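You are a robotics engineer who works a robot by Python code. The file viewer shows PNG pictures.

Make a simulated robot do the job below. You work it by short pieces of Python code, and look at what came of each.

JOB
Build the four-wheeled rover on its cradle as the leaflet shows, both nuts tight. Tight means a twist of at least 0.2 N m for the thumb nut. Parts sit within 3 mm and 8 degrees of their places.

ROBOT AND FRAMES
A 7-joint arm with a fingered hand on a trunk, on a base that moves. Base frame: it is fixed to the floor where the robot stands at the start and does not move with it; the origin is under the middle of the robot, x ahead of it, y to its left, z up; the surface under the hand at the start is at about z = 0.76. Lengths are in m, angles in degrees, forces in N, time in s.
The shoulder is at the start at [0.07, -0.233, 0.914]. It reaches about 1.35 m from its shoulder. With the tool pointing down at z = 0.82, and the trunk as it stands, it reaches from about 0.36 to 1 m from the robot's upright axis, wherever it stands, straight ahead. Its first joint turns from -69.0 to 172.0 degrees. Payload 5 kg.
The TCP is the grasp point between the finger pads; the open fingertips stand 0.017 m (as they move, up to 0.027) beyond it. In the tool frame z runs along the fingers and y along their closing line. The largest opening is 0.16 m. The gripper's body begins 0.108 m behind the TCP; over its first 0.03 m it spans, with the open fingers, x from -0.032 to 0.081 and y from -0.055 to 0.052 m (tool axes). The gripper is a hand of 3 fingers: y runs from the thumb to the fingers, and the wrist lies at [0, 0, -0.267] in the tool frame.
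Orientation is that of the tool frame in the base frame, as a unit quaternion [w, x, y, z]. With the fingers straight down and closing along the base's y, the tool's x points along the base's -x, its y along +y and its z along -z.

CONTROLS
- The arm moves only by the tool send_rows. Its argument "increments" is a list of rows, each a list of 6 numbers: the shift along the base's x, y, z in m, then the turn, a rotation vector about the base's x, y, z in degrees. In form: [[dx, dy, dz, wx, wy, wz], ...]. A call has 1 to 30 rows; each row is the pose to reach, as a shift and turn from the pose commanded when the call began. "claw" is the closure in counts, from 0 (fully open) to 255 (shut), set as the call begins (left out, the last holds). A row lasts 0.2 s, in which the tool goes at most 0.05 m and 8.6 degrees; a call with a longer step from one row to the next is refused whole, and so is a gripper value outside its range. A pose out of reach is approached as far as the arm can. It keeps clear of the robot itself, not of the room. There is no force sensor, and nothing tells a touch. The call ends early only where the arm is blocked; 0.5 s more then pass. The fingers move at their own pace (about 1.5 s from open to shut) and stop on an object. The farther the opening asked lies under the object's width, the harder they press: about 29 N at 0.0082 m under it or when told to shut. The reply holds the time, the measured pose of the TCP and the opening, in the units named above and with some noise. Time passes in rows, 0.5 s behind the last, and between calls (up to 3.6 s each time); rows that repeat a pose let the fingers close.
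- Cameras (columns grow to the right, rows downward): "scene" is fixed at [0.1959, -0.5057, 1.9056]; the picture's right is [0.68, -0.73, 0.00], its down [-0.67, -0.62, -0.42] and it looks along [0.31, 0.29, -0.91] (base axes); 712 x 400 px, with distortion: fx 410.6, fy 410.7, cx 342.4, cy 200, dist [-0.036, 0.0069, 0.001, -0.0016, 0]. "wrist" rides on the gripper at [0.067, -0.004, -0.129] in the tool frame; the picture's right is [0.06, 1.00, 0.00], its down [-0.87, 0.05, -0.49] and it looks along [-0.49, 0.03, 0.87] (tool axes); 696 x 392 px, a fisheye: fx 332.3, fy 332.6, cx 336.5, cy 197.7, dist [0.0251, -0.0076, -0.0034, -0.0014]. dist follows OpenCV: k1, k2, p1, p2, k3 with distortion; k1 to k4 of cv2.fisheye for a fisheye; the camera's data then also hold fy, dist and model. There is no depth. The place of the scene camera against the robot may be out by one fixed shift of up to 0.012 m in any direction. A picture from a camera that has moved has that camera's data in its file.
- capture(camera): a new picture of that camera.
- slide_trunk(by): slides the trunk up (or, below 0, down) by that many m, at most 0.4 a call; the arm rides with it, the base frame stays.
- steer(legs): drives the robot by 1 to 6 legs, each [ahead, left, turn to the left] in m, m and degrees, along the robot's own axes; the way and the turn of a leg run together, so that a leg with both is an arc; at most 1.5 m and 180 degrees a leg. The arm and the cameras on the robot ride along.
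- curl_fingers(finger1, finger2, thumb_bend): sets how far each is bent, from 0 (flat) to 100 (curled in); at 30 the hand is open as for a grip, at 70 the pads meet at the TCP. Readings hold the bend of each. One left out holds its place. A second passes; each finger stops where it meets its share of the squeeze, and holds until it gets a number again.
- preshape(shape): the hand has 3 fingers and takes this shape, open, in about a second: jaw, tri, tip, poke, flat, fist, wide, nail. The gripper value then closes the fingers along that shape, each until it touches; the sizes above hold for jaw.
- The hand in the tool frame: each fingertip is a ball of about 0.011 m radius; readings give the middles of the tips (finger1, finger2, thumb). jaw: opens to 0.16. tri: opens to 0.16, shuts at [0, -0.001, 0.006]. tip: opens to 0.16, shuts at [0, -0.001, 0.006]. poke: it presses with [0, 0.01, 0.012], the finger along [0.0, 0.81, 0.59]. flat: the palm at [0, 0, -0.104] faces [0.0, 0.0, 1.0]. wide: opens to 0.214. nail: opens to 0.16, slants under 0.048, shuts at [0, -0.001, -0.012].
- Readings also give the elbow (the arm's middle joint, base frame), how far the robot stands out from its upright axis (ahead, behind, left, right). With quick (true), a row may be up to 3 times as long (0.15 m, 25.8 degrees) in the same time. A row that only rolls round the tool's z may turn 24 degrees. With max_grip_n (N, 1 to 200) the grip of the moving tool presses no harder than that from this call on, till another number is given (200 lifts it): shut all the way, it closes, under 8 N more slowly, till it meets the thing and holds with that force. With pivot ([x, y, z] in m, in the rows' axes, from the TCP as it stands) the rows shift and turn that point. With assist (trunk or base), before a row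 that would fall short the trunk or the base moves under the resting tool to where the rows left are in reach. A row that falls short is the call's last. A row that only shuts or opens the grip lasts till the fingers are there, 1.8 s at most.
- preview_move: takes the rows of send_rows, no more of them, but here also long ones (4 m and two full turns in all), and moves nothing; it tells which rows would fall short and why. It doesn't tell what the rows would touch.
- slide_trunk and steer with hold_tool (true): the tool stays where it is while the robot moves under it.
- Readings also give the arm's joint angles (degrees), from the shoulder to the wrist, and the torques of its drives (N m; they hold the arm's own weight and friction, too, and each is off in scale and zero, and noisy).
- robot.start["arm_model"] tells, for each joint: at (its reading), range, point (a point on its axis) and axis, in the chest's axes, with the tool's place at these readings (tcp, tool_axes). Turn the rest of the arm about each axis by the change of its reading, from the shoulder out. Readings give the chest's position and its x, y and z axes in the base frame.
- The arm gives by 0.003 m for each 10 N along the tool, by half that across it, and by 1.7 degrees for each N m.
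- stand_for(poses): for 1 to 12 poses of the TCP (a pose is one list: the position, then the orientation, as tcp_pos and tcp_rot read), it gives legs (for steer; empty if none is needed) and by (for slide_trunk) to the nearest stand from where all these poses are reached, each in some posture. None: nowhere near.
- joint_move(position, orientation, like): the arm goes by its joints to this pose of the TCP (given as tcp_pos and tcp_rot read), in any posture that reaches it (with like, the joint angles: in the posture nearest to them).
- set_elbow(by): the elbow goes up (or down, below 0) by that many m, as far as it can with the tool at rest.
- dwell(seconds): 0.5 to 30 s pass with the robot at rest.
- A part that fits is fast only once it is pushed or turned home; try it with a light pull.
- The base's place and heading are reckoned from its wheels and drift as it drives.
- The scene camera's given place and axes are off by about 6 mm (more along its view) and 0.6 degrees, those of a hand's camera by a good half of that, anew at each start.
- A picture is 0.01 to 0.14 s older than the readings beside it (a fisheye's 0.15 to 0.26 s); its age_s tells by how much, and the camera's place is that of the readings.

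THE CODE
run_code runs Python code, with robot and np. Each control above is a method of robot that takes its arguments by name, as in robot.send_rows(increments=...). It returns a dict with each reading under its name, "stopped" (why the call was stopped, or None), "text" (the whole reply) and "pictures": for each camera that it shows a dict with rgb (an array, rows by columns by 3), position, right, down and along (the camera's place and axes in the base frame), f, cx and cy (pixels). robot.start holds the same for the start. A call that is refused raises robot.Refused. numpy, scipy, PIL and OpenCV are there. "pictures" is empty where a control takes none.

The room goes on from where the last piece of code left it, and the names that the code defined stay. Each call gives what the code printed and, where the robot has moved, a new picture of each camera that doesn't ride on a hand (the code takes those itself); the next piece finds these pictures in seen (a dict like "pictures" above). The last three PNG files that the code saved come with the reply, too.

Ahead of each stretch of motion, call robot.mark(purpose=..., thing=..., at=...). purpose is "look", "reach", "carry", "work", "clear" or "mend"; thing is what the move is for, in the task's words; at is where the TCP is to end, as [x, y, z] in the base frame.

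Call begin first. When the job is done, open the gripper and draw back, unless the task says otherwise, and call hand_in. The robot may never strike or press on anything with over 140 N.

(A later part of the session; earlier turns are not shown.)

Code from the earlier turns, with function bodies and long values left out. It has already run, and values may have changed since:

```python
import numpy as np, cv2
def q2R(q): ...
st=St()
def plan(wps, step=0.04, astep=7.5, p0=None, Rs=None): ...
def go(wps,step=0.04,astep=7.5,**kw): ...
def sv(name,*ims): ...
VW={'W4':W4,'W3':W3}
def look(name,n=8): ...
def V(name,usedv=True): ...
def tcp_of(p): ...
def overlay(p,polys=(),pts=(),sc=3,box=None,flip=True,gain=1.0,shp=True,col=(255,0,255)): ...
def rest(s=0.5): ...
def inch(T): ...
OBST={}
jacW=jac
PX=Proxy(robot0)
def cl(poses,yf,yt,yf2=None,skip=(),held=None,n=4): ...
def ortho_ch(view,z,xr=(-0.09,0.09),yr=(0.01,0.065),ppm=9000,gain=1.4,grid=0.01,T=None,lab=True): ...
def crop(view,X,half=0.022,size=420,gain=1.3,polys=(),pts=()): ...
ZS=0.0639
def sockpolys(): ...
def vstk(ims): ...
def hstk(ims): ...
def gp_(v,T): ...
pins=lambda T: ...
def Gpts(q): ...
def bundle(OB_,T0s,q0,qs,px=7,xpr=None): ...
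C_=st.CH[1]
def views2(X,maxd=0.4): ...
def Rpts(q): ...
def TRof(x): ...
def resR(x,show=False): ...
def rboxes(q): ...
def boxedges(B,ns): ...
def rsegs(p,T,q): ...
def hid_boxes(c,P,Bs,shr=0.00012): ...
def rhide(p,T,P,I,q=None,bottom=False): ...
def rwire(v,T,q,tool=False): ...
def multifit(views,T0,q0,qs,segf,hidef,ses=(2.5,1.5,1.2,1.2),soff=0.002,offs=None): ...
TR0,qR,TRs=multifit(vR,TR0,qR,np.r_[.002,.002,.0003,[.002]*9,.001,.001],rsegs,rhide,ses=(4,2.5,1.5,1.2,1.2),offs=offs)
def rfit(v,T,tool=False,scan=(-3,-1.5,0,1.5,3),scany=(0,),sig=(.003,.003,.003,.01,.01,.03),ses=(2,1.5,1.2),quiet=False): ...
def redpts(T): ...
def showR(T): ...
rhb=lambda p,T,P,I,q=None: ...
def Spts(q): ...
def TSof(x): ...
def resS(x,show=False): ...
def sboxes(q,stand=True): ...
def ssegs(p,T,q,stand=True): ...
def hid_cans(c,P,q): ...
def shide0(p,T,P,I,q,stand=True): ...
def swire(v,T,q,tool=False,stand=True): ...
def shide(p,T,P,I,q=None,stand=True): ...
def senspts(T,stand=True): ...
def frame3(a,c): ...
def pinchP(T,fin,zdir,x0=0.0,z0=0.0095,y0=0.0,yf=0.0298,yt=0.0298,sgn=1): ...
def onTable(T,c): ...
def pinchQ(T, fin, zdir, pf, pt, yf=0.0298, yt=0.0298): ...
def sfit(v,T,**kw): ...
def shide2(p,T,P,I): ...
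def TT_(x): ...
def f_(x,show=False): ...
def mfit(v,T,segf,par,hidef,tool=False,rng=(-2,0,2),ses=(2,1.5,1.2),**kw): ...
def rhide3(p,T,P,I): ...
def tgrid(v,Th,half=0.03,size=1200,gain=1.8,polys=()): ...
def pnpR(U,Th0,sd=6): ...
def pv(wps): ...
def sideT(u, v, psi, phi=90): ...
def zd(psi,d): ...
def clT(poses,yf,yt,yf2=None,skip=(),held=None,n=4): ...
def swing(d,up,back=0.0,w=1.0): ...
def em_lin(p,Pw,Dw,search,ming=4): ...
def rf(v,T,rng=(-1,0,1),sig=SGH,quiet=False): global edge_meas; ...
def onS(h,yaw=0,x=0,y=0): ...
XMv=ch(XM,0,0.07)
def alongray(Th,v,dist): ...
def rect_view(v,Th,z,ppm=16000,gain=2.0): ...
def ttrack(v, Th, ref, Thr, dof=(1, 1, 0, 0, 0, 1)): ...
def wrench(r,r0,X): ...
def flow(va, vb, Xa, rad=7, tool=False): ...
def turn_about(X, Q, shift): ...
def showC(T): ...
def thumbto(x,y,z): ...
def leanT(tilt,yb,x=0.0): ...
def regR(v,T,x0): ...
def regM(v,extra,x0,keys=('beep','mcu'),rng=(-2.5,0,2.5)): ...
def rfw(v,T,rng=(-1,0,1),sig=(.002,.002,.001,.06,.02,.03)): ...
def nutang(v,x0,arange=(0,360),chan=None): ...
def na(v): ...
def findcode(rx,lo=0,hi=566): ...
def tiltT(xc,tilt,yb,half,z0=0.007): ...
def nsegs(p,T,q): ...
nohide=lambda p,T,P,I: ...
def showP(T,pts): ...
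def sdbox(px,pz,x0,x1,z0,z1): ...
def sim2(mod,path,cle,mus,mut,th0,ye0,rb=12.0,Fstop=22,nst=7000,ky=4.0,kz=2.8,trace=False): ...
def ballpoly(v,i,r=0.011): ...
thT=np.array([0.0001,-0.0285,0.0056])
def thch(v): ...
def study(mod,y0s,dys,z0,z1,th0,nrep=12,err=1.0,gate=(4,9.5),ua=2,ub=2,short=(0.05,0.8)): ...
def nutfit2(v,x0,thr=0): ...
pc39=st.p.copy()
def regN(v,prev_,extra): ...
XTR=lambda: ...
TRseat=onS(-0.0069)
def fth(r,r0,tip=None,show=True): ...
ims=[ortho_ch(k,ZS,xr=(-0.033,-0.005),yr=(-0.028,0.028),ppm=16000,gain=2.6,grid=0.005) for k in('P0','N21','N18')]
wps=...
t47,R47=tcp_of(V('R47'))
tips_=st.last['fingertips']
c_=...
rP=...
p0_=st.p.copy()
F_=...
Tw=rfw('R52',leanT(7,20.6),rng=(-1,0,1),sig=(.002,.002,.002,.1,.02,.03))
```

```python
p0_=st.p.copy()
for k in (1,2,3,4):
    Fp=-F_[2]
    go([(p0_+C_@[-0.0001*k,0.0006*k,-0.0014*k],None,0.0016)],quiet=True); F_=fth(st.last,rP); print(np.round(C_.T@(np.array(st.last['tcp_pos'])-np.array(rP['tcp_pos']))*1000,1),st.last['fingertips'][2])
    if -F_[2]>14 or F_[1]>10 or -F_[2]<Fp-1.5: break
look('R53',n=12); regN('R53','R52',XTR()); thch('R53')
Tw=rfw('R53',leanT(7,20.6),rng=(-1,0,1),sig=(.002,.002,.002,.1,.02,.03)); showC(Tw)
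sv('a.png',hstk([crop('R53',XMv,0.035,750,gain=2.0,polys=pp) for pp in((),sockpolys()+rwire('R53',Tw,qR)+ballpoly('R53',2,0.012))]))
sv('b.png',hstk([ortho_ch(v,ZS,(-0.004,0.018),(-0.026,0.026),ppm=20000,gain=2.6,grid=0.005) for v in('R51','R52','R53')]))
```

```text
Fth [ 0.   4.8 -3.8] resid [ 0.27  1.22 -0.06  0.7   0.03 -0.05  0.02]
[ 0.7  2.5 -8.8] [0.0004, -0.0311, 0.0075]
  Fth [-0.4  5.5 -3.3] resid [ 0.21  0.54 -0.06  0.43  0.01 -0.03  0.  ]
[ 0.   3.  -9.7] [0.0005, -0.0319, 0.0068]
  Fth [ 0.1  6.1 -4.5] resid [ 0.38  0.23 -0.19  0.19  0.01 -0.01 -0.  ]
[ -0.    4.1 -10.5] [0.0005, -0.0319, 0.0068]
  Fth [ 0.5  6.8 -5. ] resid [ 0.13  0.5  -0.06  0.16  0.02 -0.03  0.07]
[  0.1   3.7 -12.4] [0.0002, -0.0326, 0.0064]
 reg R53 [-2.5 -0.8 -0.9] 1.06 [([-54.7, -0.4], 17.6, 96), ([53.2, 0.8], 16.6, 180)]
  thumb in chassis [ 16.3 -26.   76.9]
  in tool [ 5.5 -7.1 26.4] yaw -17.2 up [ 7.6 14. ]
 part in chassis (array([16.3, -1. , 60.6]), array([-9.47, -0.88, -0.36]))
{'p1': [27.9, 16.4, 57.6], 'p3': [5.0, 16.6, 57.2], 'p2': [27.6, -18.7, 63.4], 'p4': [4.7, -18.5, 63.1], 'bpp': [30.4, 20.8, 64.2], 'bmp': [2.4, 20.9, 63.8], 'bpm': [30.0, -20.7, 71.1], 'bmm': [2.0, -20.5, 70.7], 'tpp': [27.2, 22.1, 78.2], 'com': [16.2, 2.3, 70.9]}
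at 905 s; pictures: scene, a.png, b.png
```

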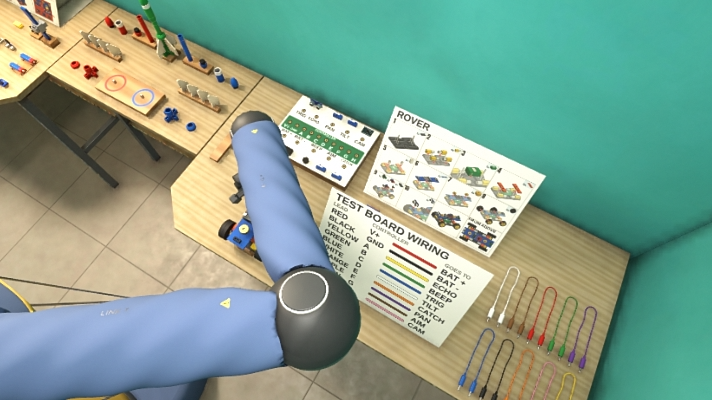

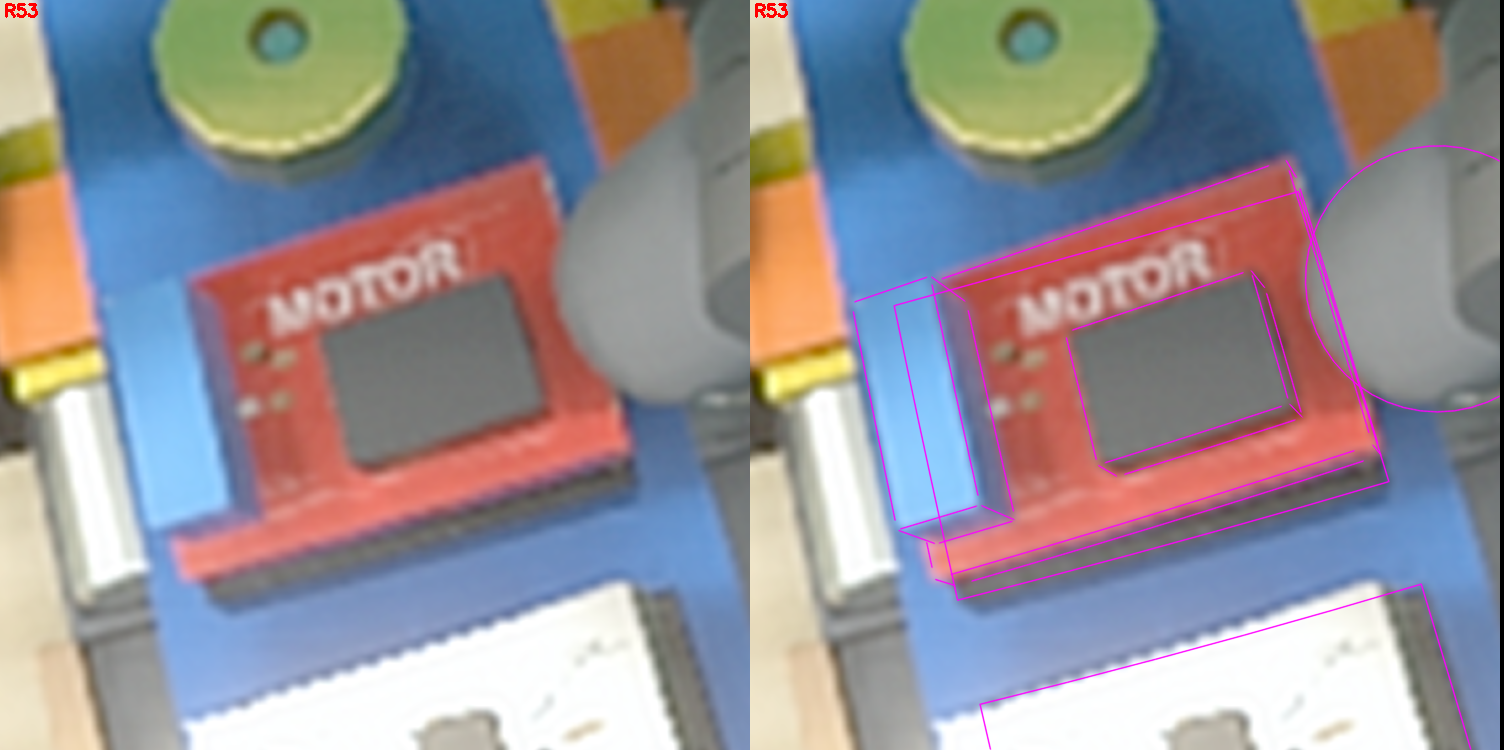

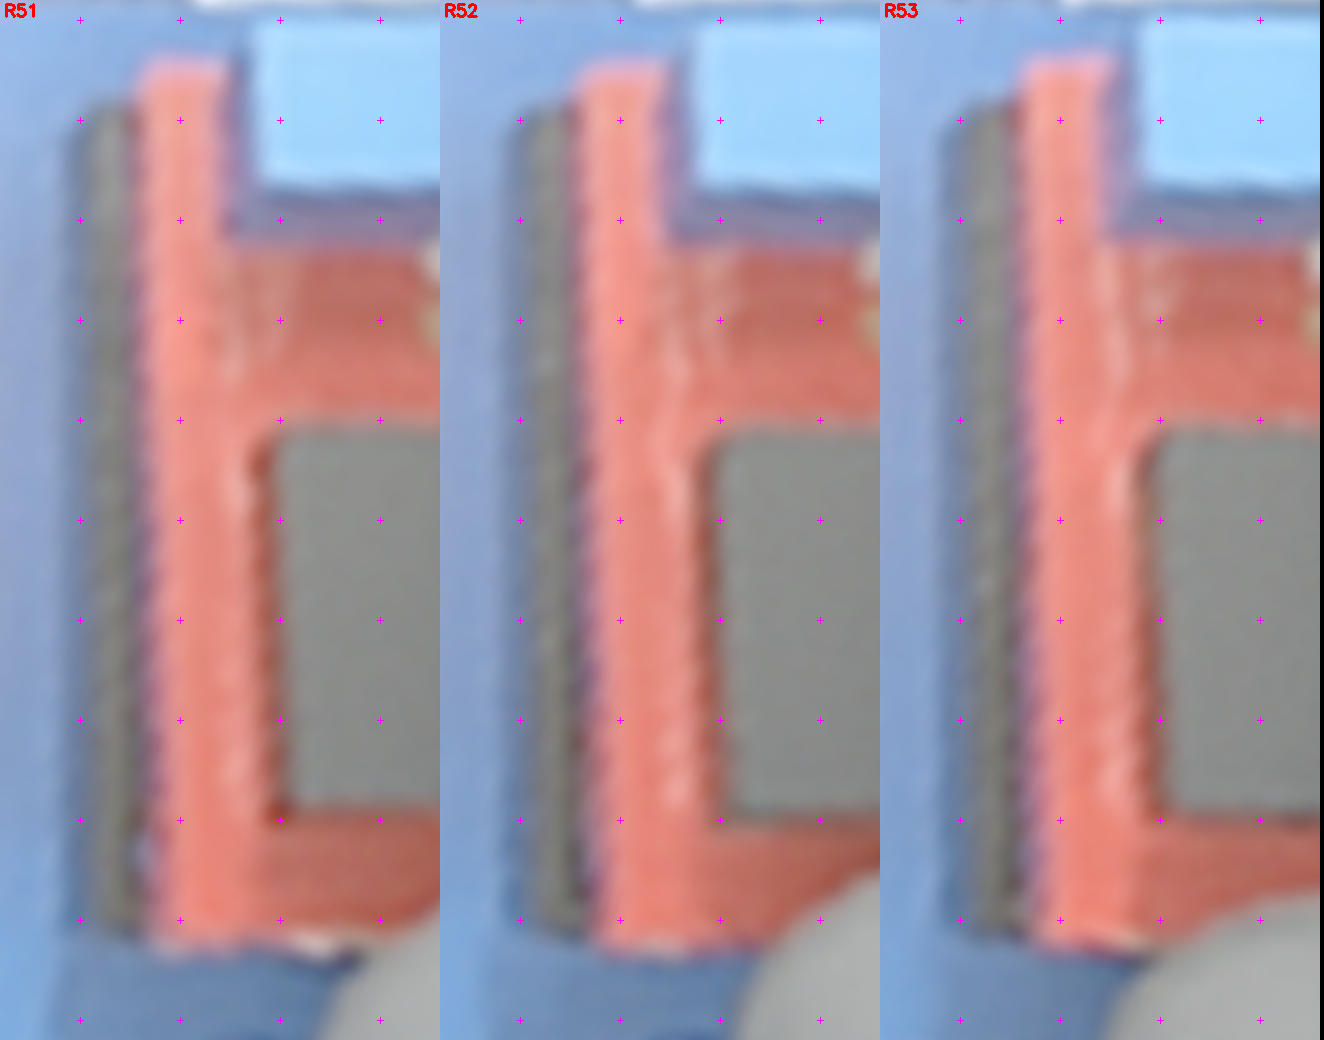

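```python
th39=np.array([16.6,-29.5,87.3]); pc39=VW['R51']['cmd_p'].copy()
PX.mark(purpose='mend',thing='red motor driver module, raised end pushed into its slots',at=thumbto(16,-24,83).tolist())
go([(thumbto(16.2,-30.5,78.5),None,0.004),(thumbto(16,-29.5,86),None,0.005),(thumbto(15.6,-25,88.3),None,0.005),(thumbto(15.4,-22.6,85),None,0.0015)],quiet=True); F_=fth(st.last,rP); print(np.round(C_.T@(np.array(st.last['tcp_pos'])-np.array(rP['tcp_pos']))*1000,1),st.last['fingertips'][2])
p0_=st.p.copy()
for k in (1,2,3,4):
    Fp=-F_[2]
    go([(p0_+C_@[0,0.0009*k,-0.0015*k],None,0.0018)],quiet=True); F_=fth(st.last,rP); print(np.round(C_.T@(np.array(st.last['tcp_pos'])-np.array(rP['tcp_pos']))*1000,1),st.last['fingertips'][2])
    if -F_[2]>16 or F_[1]>10 or -F_[2]<Fp-1.5: break
look('R54',n=12); regN('R54','R52',XTR()); thch('R54')
Tw=rfw('R54',leanT(7,20.6),rng=(-1,0,1),sig=(.002,.002,.002,.1,.02,.03)); showC(Tw)
sv('a.png',hstk([crop('R54',XMv,0.035,750,gain=2.0,polys=pp) for pp in((),sockpolys()+rwire('R54',Tw,qR)+ballpoly('R54',2,0.012))]))
sv('b.png',hstk([ortho_ch(v,ZS,(-0.004,0.018),(-0.026,0.026),ppm=20000,gain=2.6,grid=0.005) for v in('R51','R53','R54')]))
```

```text
Fth [ 0.1  1.4 -2. ] resid [ 0.21 -0.28 -0.16 -0.23  0.    0.    0.05]
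[-0.1  6.2 -2.6] [0.0005, -0.0281, 0.0062]
  Fth [-0.6  2.8 -3.6] resid [ 0.7  -0.24 -0.35  0.35  0.   -0.04  0.05]
[ 0.4  6.8 -2.7] [0.0005, -0.0281, 0.0062]
  Fth [-0.6  3.9 -5.6] resid [ 0.33 -0.24 -0.21 -0.12  0.   -0.01  0.07]
[-0.4  7.6 -2.8] [-0.0004, -0.0301, 0.0059]
  Fth [-0.6  5.  -5.6] resid [ 0.67 -0.36 -0.4  -0.12  0.    0.01  0.01]
[ 0.1  7.5 -3.4] [-0.0005, -0.0313, 0.0061]
  Fth [-1.3  7.  -7.2] resid [ 0.33  0.05 -0.12  0.49  0.   -0.05  0.05]
[ 1.   8.5 -6.3] [-0.0002, -0.0319, 0.006]
 reg R54 [-4.3 -1.6 -2.4] 1.11 [([-54.7, -0.4], 17.2, 103), ([53.2, 0.8], 16.5, 180)]
  thumb in chassis [ 16.1 -22.2  82.6]
  in tool [  3.8 -11.4  31.4] yaw -17.2 up [ 7.3 13.9]
 part in chassis (array([16.5, -0.5, 59.4]), array([-3.51, -2.28, -0.67]))
{'p1': [28.2, 17.1, 58.5], 'p3': [5.3, 17.4, 57.6], 'p2': [27.7, -18.4, 60.6], 'p4': [4.8, -18.1, 59.7], 'bpp': [30.5, 20.8, 65.6], 'bmp': [2.5, 21.1, 64.4], 'bpm': [29.9, -21.2, 68.1], 'bmm': [1.9, -20.8, 67.0], 'tpp': [26.9, 20.7, 79.6], 'com': [16.1, 1.8, 70.0]}
at 909 s; pictures: scene, a.png, b.png
```

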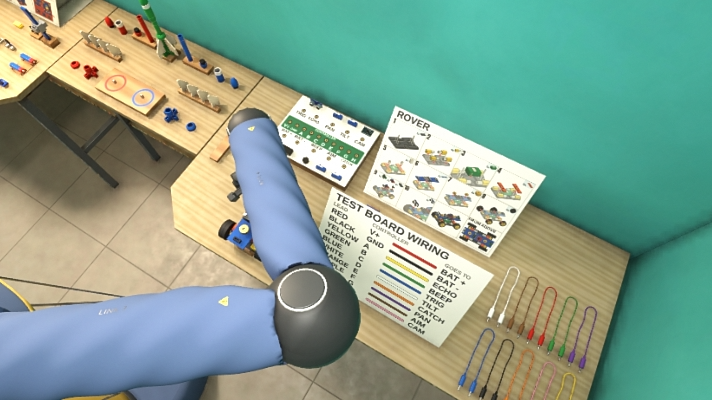

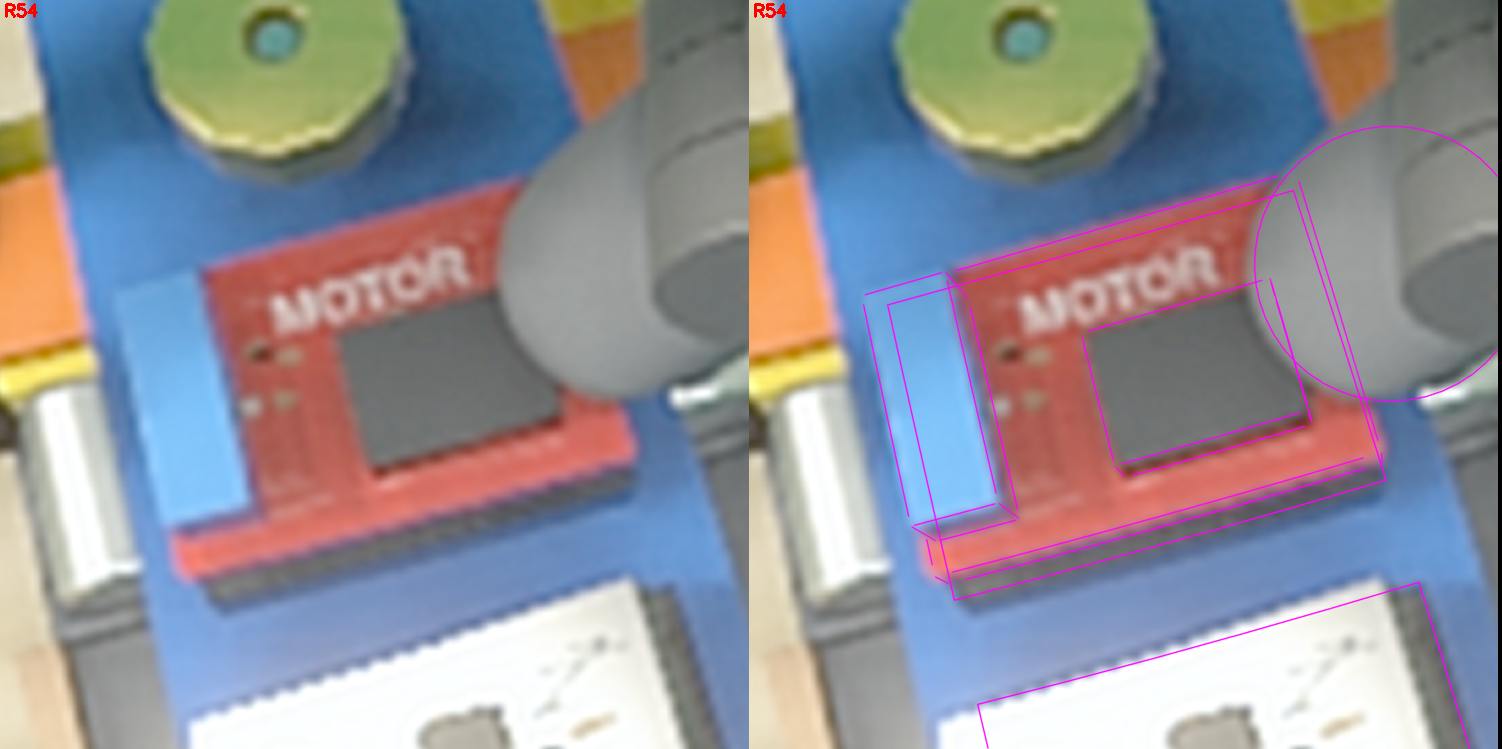

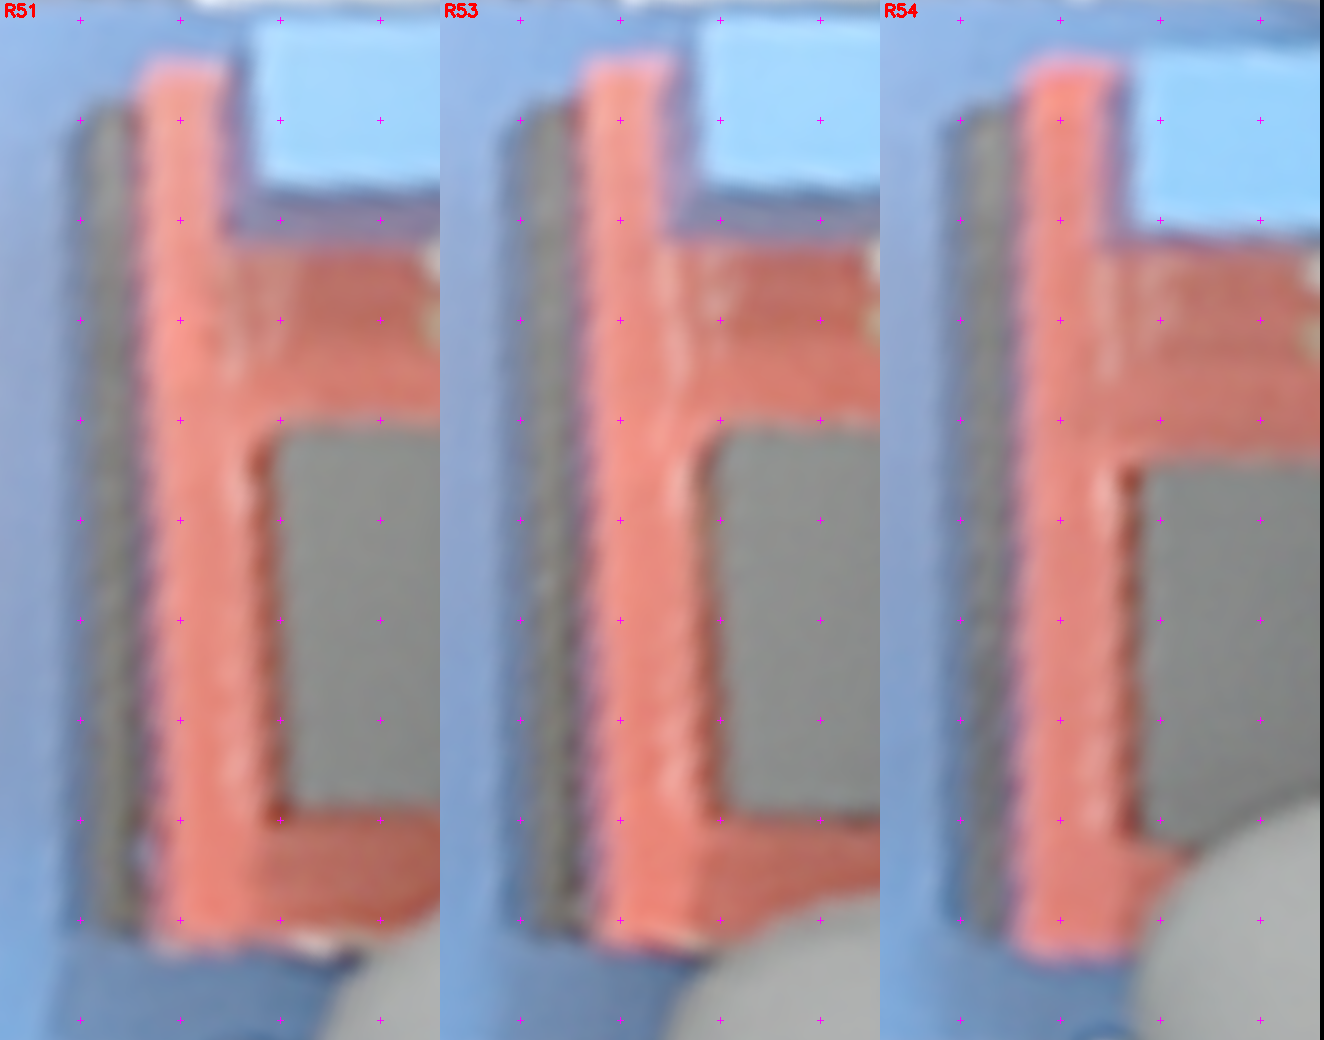

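```python
OBST['red']=redpts(onS(-0.0055))
PX.mark(purpose='work',thing='red motor driver module, pressed home with the thumb',at=thumbto(14.2,-1.5,87).tolist())
go([(thumbto(15.5,-23.5,82),None,0.003),(thumbto(15.3,-24,87.5),None,0.005),(thumbto(14.8,-17,92.5),None,0.008),(thumbto(14.0,-2,93),None,0.009)],quiet=True); fth(st.last,rP)
look('R55',n=12); rP=st.last; regN('R55','R52',XTR()); thch('R55')
sv('a.png',hstk([crop('R55',XMv,0.03,750,gain=2.0,polys=pp) for pp in((),rwire('R55',TRseat,qR))]))
sv('b.png',hstk([ortho_ch(v,ZS,(-0.004,0.018),(-0.026,0.026),ppm=20000,gain=2.6,grid=0.005) for v in('R50','R54','R55')]))
```

```text
Fth [ 0.2  2.  -1.8] resid [ 0.64  0.8  -0.35  0.12  0.02  0.01 -0.01]
 reg R55 [-2.9 -4.3 -0.2] 1.01 [([-54.7, -0.4], 17.8, 135), ([53.3, 0.8], 17.2, 180)]
  thumb in chassis [14.1 -7.  95.2]
at 911 s; pictures: scene, a.png, b.png
```

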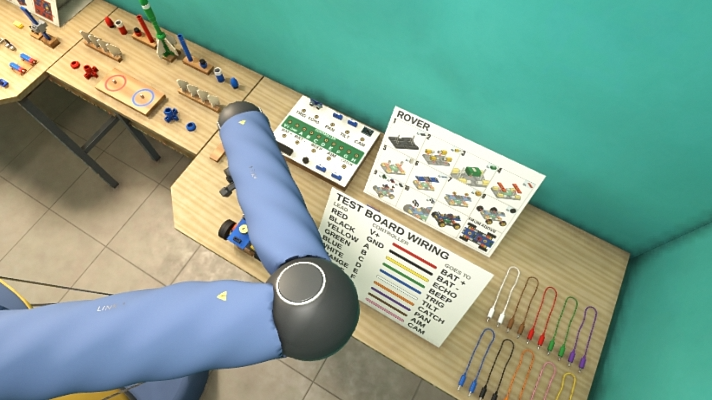

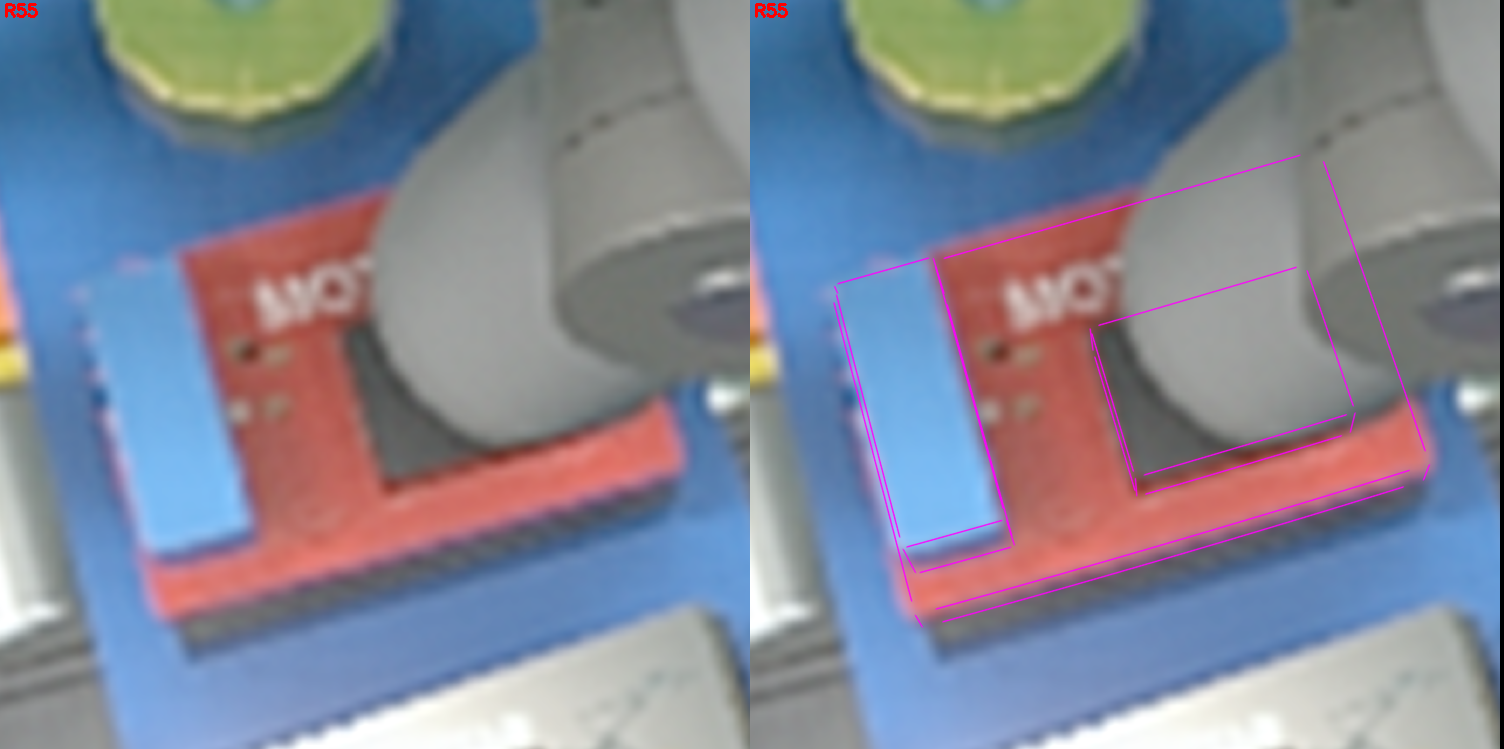

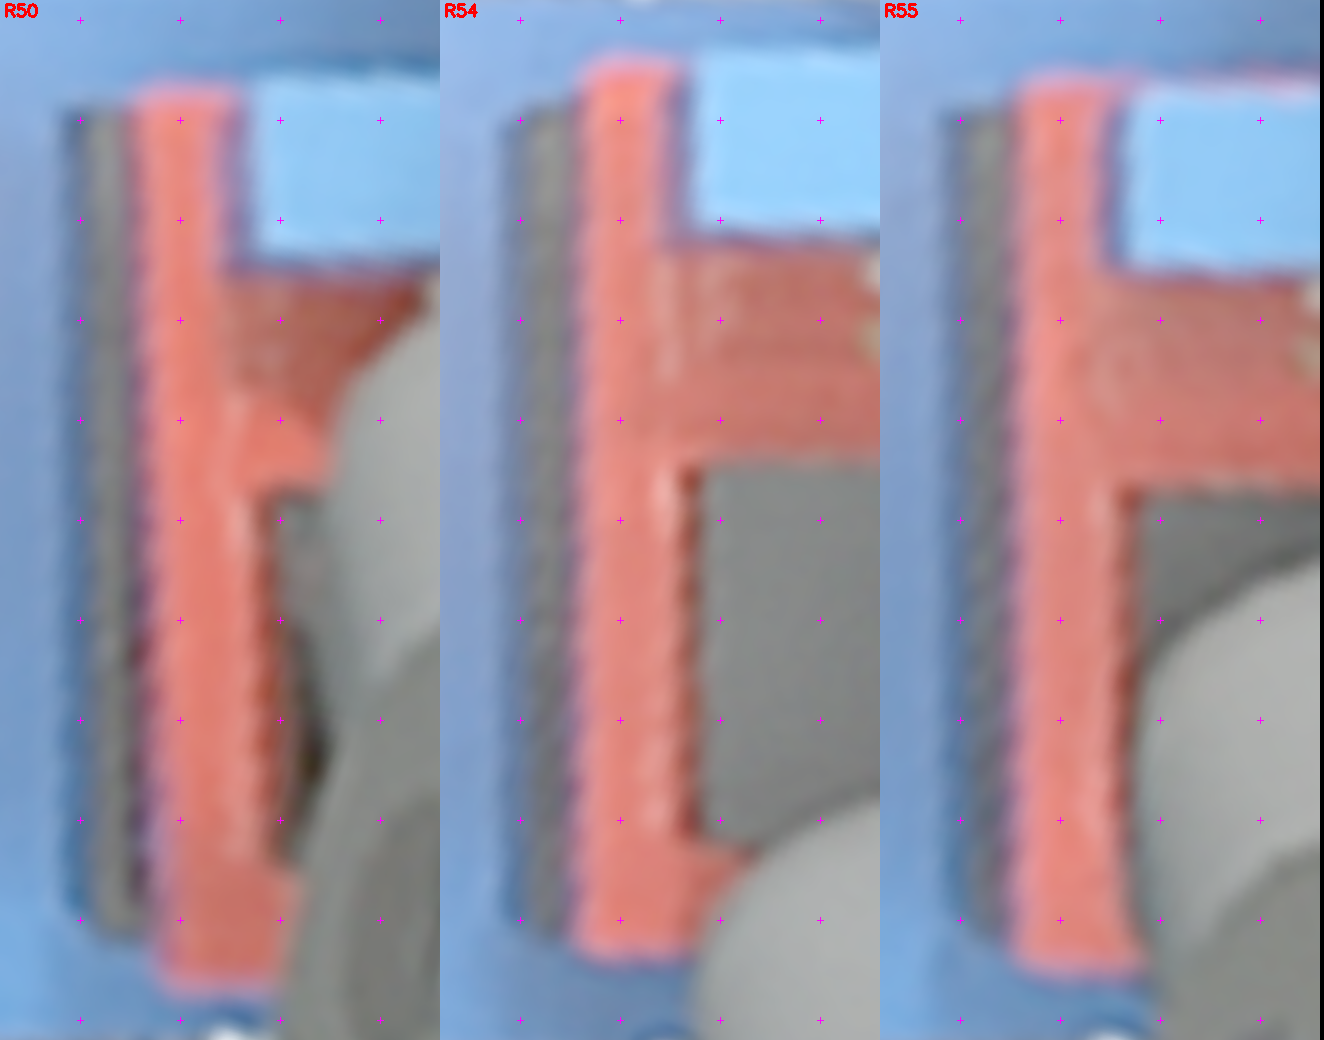

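```python
look('R56',n=16); regN('R56','R55',XTR()); thch('R56'); print(st.last['fingertips'],np.round(C_.T@(np.array(st.last['tcp_pos'])-st.p)*1000,1))
for v in('R47','R48','R49','R50','R51','R52','R53','R54','R55','R56'):
    t,Rv_=tcp_of(V(v)); t2,_=tcp_of(V(v,False)); print(v,'true-cmd',np.round(C_.T@(t-VW[v]['cmd_p'])*1000,1),'reading-cmd',np.round(C_.T@(t2-VW[v]['cmd_p'])*1000,1))
Tw=rfw('R56',onS(-0.005),rng=(-1,0,1),sig=(.002,.002,.002,.1,.02,.03)); showC(Tw)
sv('a.png',hstk([crop('R56',XMv,0.03,750,gain=2.0,polys=pp) for pp in((),rwire('R56',TRseat,qR))]))
sv('b.png',vstk([overlay(V(v),sc=2,gain=1.6) for v in('R47','R56')]))
```

```text
reg R56 [-2.9 -4.3 -0. ] 0.98 [([-54.8, -0.4], 17.9, 135), ([53.3, 0.8], 16.9, 180)]
  thumb in chassis [14.1 -7.  95.4]
[[0.0154, 0.0617, 0.0062], [-0.0156, 0.0712, 0.0055], [0.0005, -0.0304, 0.0055]] [ 2.3 -1.   0.4]
R47 true-cmd [-1.5 -1.  -3.2] reading-cmd [ 2.3 -1.5 -1.9]
R48 true-cmd [-0.8 -1.1  1.6] reading-cmd [ 0.9 -2.4  3.4]
R49 true-cmd [-0.3 -1.4  1. ] reading-cmd [1.7 0.5 0.6]
R50 true-cmd [-0.5 -1.1  4.8] reading-cmd [ 1.7 -2.1  6.6]
R51 true-cmd [-0.4  0.5 -2.9] reading-cmd [ 0.5 -0.3 -0.8]
R52 true-cmd [ 0.3 -1.2 -0.6] reading-cmd [ 1.6 -0.3 -0.1]
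R53 true-cmd [-0.2 -2.4 -0.4] reading-cmd [ 0.9 -1.8 -0.1]
R54 true-cmd [ 0.4 -2.6  0.4] reading-cmd [ 3.4 -1.3  2.2]
R55 true-cmd [-0.3 -4.4 -0.9] reading-cmd [ 1.6 -0.3 -1.3]
R56 true-cmd [-0.3 -4.4 -0.7] reading-cmd [ 1.6 -0.3 -1.3]
  in tool [ -3.5 -26.   42.6] yaw -17.2 up [5.5 7.5]
 part in chassis (array([16.4, -0.2, 57.4]), array([-2.17, -1.15, -0.29]))
{'p1': [27.9, 17.6, 56.7], 'p3': [5.0, 17.7, 56.2], 'p2': [27.7, -18.0, 58.0], 'p4': [4.8, -17.9, 57.6], 'bpp': [30.4, 21.0, 63.8], 'bmp': [2.4, 21.2, 63.3], 'bpm': [30.1, -21.0, 65.4], 'bmm': [2.1, -20.8, 64.9], 'tpp': [27.1, 20.6, 77.9], 'com': [16.2, 1.8, 68.1]}
at 911 s; pictures: a.png, b.png
```

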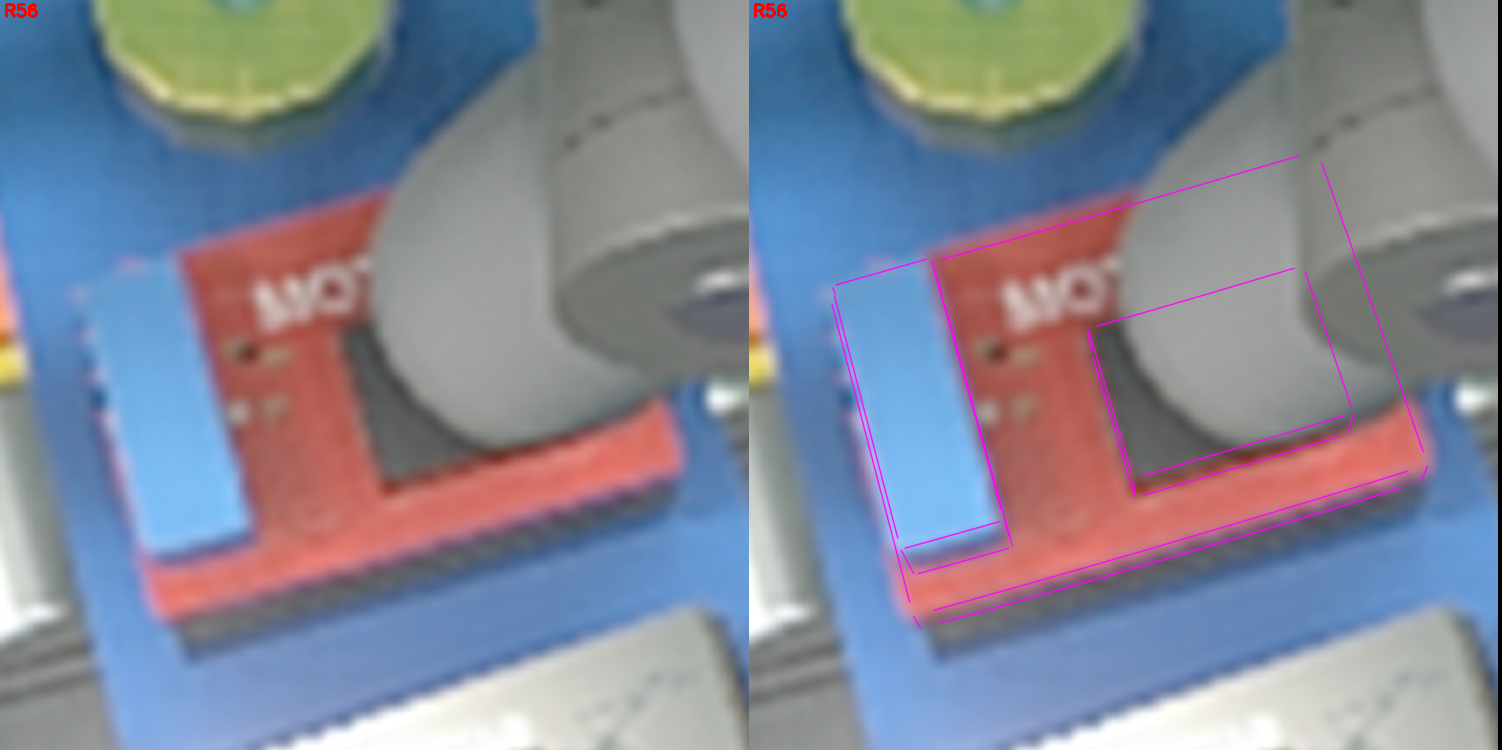

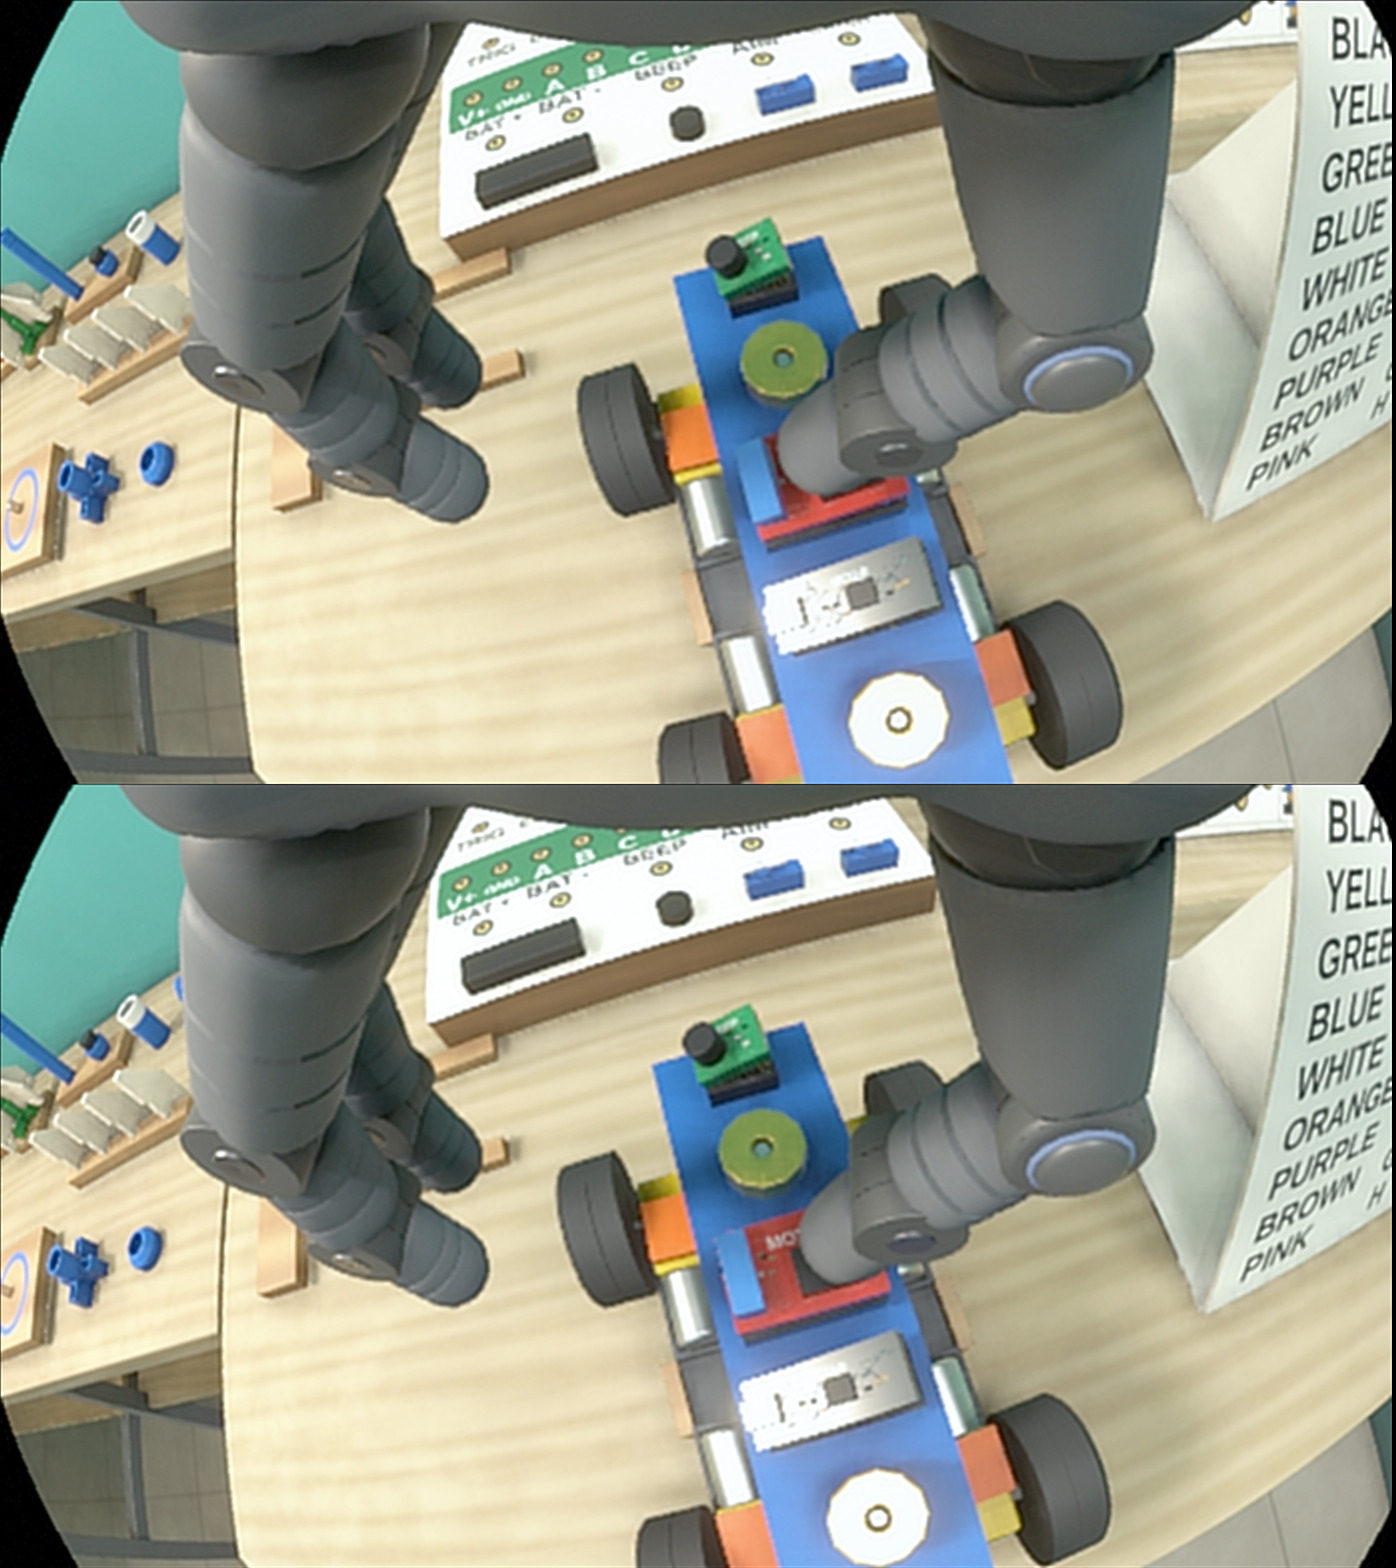

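```python
sv('a.png',hstk([overlay(V(v),ballpoly(v,2,0.012),sc=3.6,box=(205,100,305,200),gain=2.0) for v in('R47','R53','R54','R56')]))
ims=[ortho_ch(v,-0.0407,(-0.06,0.14),(-0.13,0.13),ppm=3600,gain=1.0,grid=0.02) for v in('R47','R56')]
sv('b.png',hstk(ims))
def shiftof(v1,v2,z,xr,yr):
    a,b=[cv2.cvtColor(ortho_ch(v,z,xr,yr,ppm=4000,gain=1.0,grid=1,lab=False),cv2.COLOR_RGB2GRAY).astype(np.float32) for v in(v1,v2)]
    a,b=[x-cv2.GaussianBlur(x,(0,0),12) for x in(a,b)]; m=36; c=cv2.matchTemplate(b,a[m:-m,m:-m],cv2.TM_CCOEFF_NORMED); i,j=np.unravel_index(c.argmax(),c.shape); return (j-m)/4,-(i-m)/4,round(float(c.max()),2)
print('table +y',shiftof('R47','R56',-0.0407,(-0.03,0.03),(0.075,0.125)),'table -y',shiftof('R47','R56',-0.0407,(-0.02,0.04),(-0.15,-0.09)),'beyond',shiftof('R47','R56',-0.0407,(0.19,0.25),(-0.05,0.05)))
```

```text
table +y (np.float64(0.5), np.float64(0.0), 0.93) table -y (np.float64(-0.75), np.float64(-0.5), 0.95) beyond (np.float64(-0.5), np.float64(6.25), 0.92)
at 911 s; pictures: a.png, b.png
```

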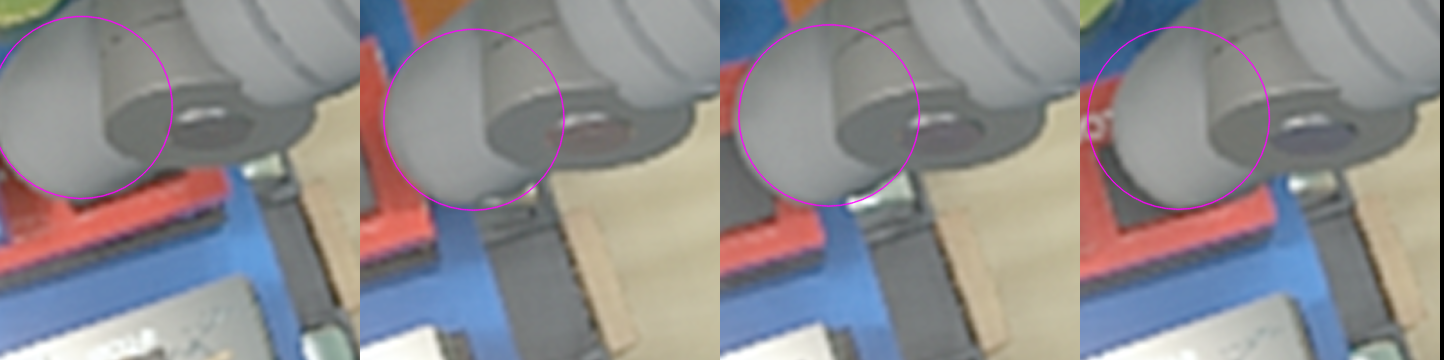

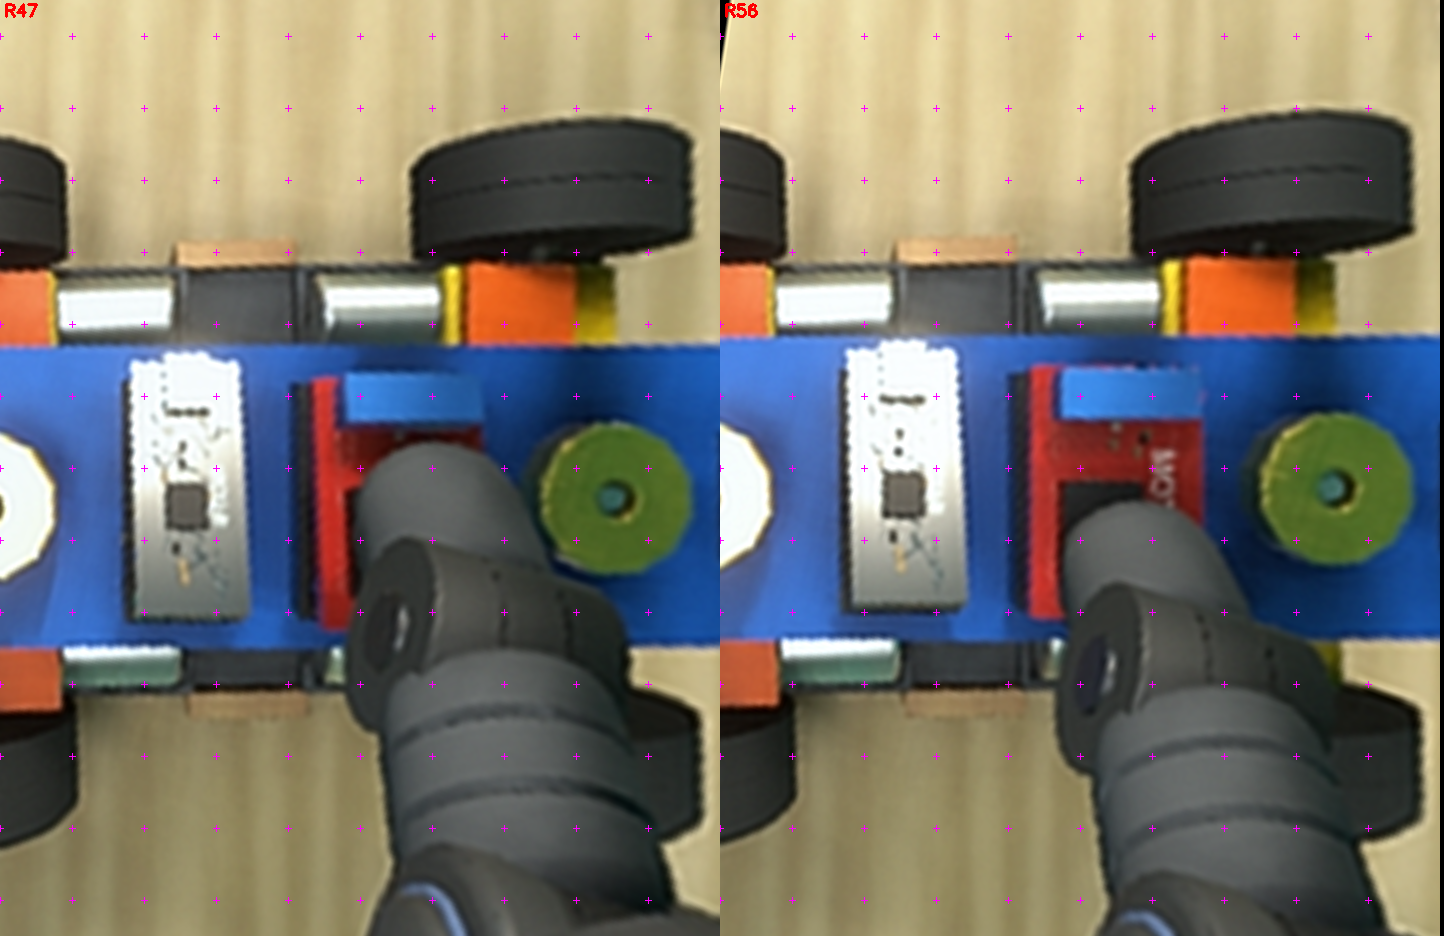

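```python
rc=robot.capture(camera='wrist'); print([k for k in rc if k not in('pictures','text')])
if 'joint torques' in rc: fth(rc,VW['R51']['rd']); print(rc['fingertips'],rc['bend'],rc['clock'])
for v in('R47','R48','R49','R50','R51','R52','R53','R54','R56'):
    st.dv[v+'z']=st.dv['R47']; VW[v+'z']=VW[v]
    print(v,'test board',shiftof('R47z',v+'z',0.012,(0.225,0.275),(-0.03,0.03)),'nut',shiftof('R47z',v+'z',0.0707,(-0.068,-0.036),(-0.02,0.02)),'green',shiftof('R47z',v+'z',0.075,(0.074,0.11),(-0.018,0.022)))
```

```text
['stopped', 'taken']
R47 test board (np.float64(0.0), np.float64(0.0), 1.0) nut (np.float64(0.0), np.float64(0.0), 1.0) green (np.float64(0.0), np.float64(0.0), 1.0)
R48 test board (np.float64(-1.75), np.float64(-0.5), 0.95) nut (np.float64(-2.25), np.float64(-1.0), 0.98) green (np.float64(-1.75), np.float64(-0.75), 0.97)
R49 test board (np.float64(-5.0), np.float64(3.75), 0.95) nut (np.float64(-1.5), np.float64(2.25), 0.97) green (np.float64(-3.25), np.float64(3.0), 0.97)
R50 test board (np.float64(-1.25), np.float64(0.25), 0.94) nut (np.float64(-1.75), np.float64(-0.5), 0.98) green (np.float64(-1.25), np.float64(-0.5), 0.97)
R51 test board (np.float64(-2.5), np.float64(-0.5), 0.93) nut (np.float64(-2.75), np.float64(-0.5), 0.57) green (np.float64(-2.5), np.float64(0.25), 0.92)
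R52 test board (np.float64(-4.5), np.float64(1.25), 0.96) nut (np.float64(-2.25), np.float64(1.25), 0.55) green (np.float64(-3.25), np.float64(2.0), 0.93)
R53 test board (np.float64(-5.5), np.float64(0.5), 0.95) nut (np.float64(-2.5), np.float64(0.25), 0.55) green (np.float64(-3.75), np.float64(2.0), 0.92)
R54 test board (np.float64(-0.5), np.float64(1.0), 0.97) nut (np.float64(-0.5), np.float64(1.0), 0.7) green (np.float64(-0.5), np.float64(2.75), 0.94)
R56 test board (np.float64(-4.5), np.float64(5.25), 0.95) nut (np.float64(-1.75), np.float64(4.0), 0.97) green (np.float64(-3.25), np.float64(5.5), 0.98)
at 911 s; pictures: none, as the robot has not moved
```

```python
rP=VW['R51']['rd']
go([(thumbto(14.1,-6,96),None,0.003),(thumbto(14.2,0,96),None,0.006),(thumbto(14.2,0,90),None,0.002)],quiet=True); fth(st.last,rP); print(st.last['fingertips'][2])
look('R57',n=10); regN('R57','R52',XTR()); thch('R57')
sv('a.png',hstk([crop('R57',XMv,0.03,750,gain=2.0,polys=pp) for pp in((),rwire('R57',TRseat,qR)+ballpoly('R57',2,0.012))]))
sv('b.png',hstk([ortho_ch(v,ZS,(-0.004,0.018),(-0.026,0.026),ppm=20000,gain=2.6,grid=0.005) for v in('R50','R56','R57')]))
```

```text
Fth [-0.6  1.4 -6.7] resid [ 1.13  0.05 -0.68 -0.23  0.02  0.01  0.05]
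[0.0005, -0.0287, 0.0062]
 reg R57 [-3.4 -1.  -1.2] 1.1 [([-54.7, -0.4], 17.4, 145), ([53.2, 0.8], 16.6, 148)]
  thumb in chassis [13.7 -1.5 93.1]
at 913 s; pictures: scene, a.png, b.png
```

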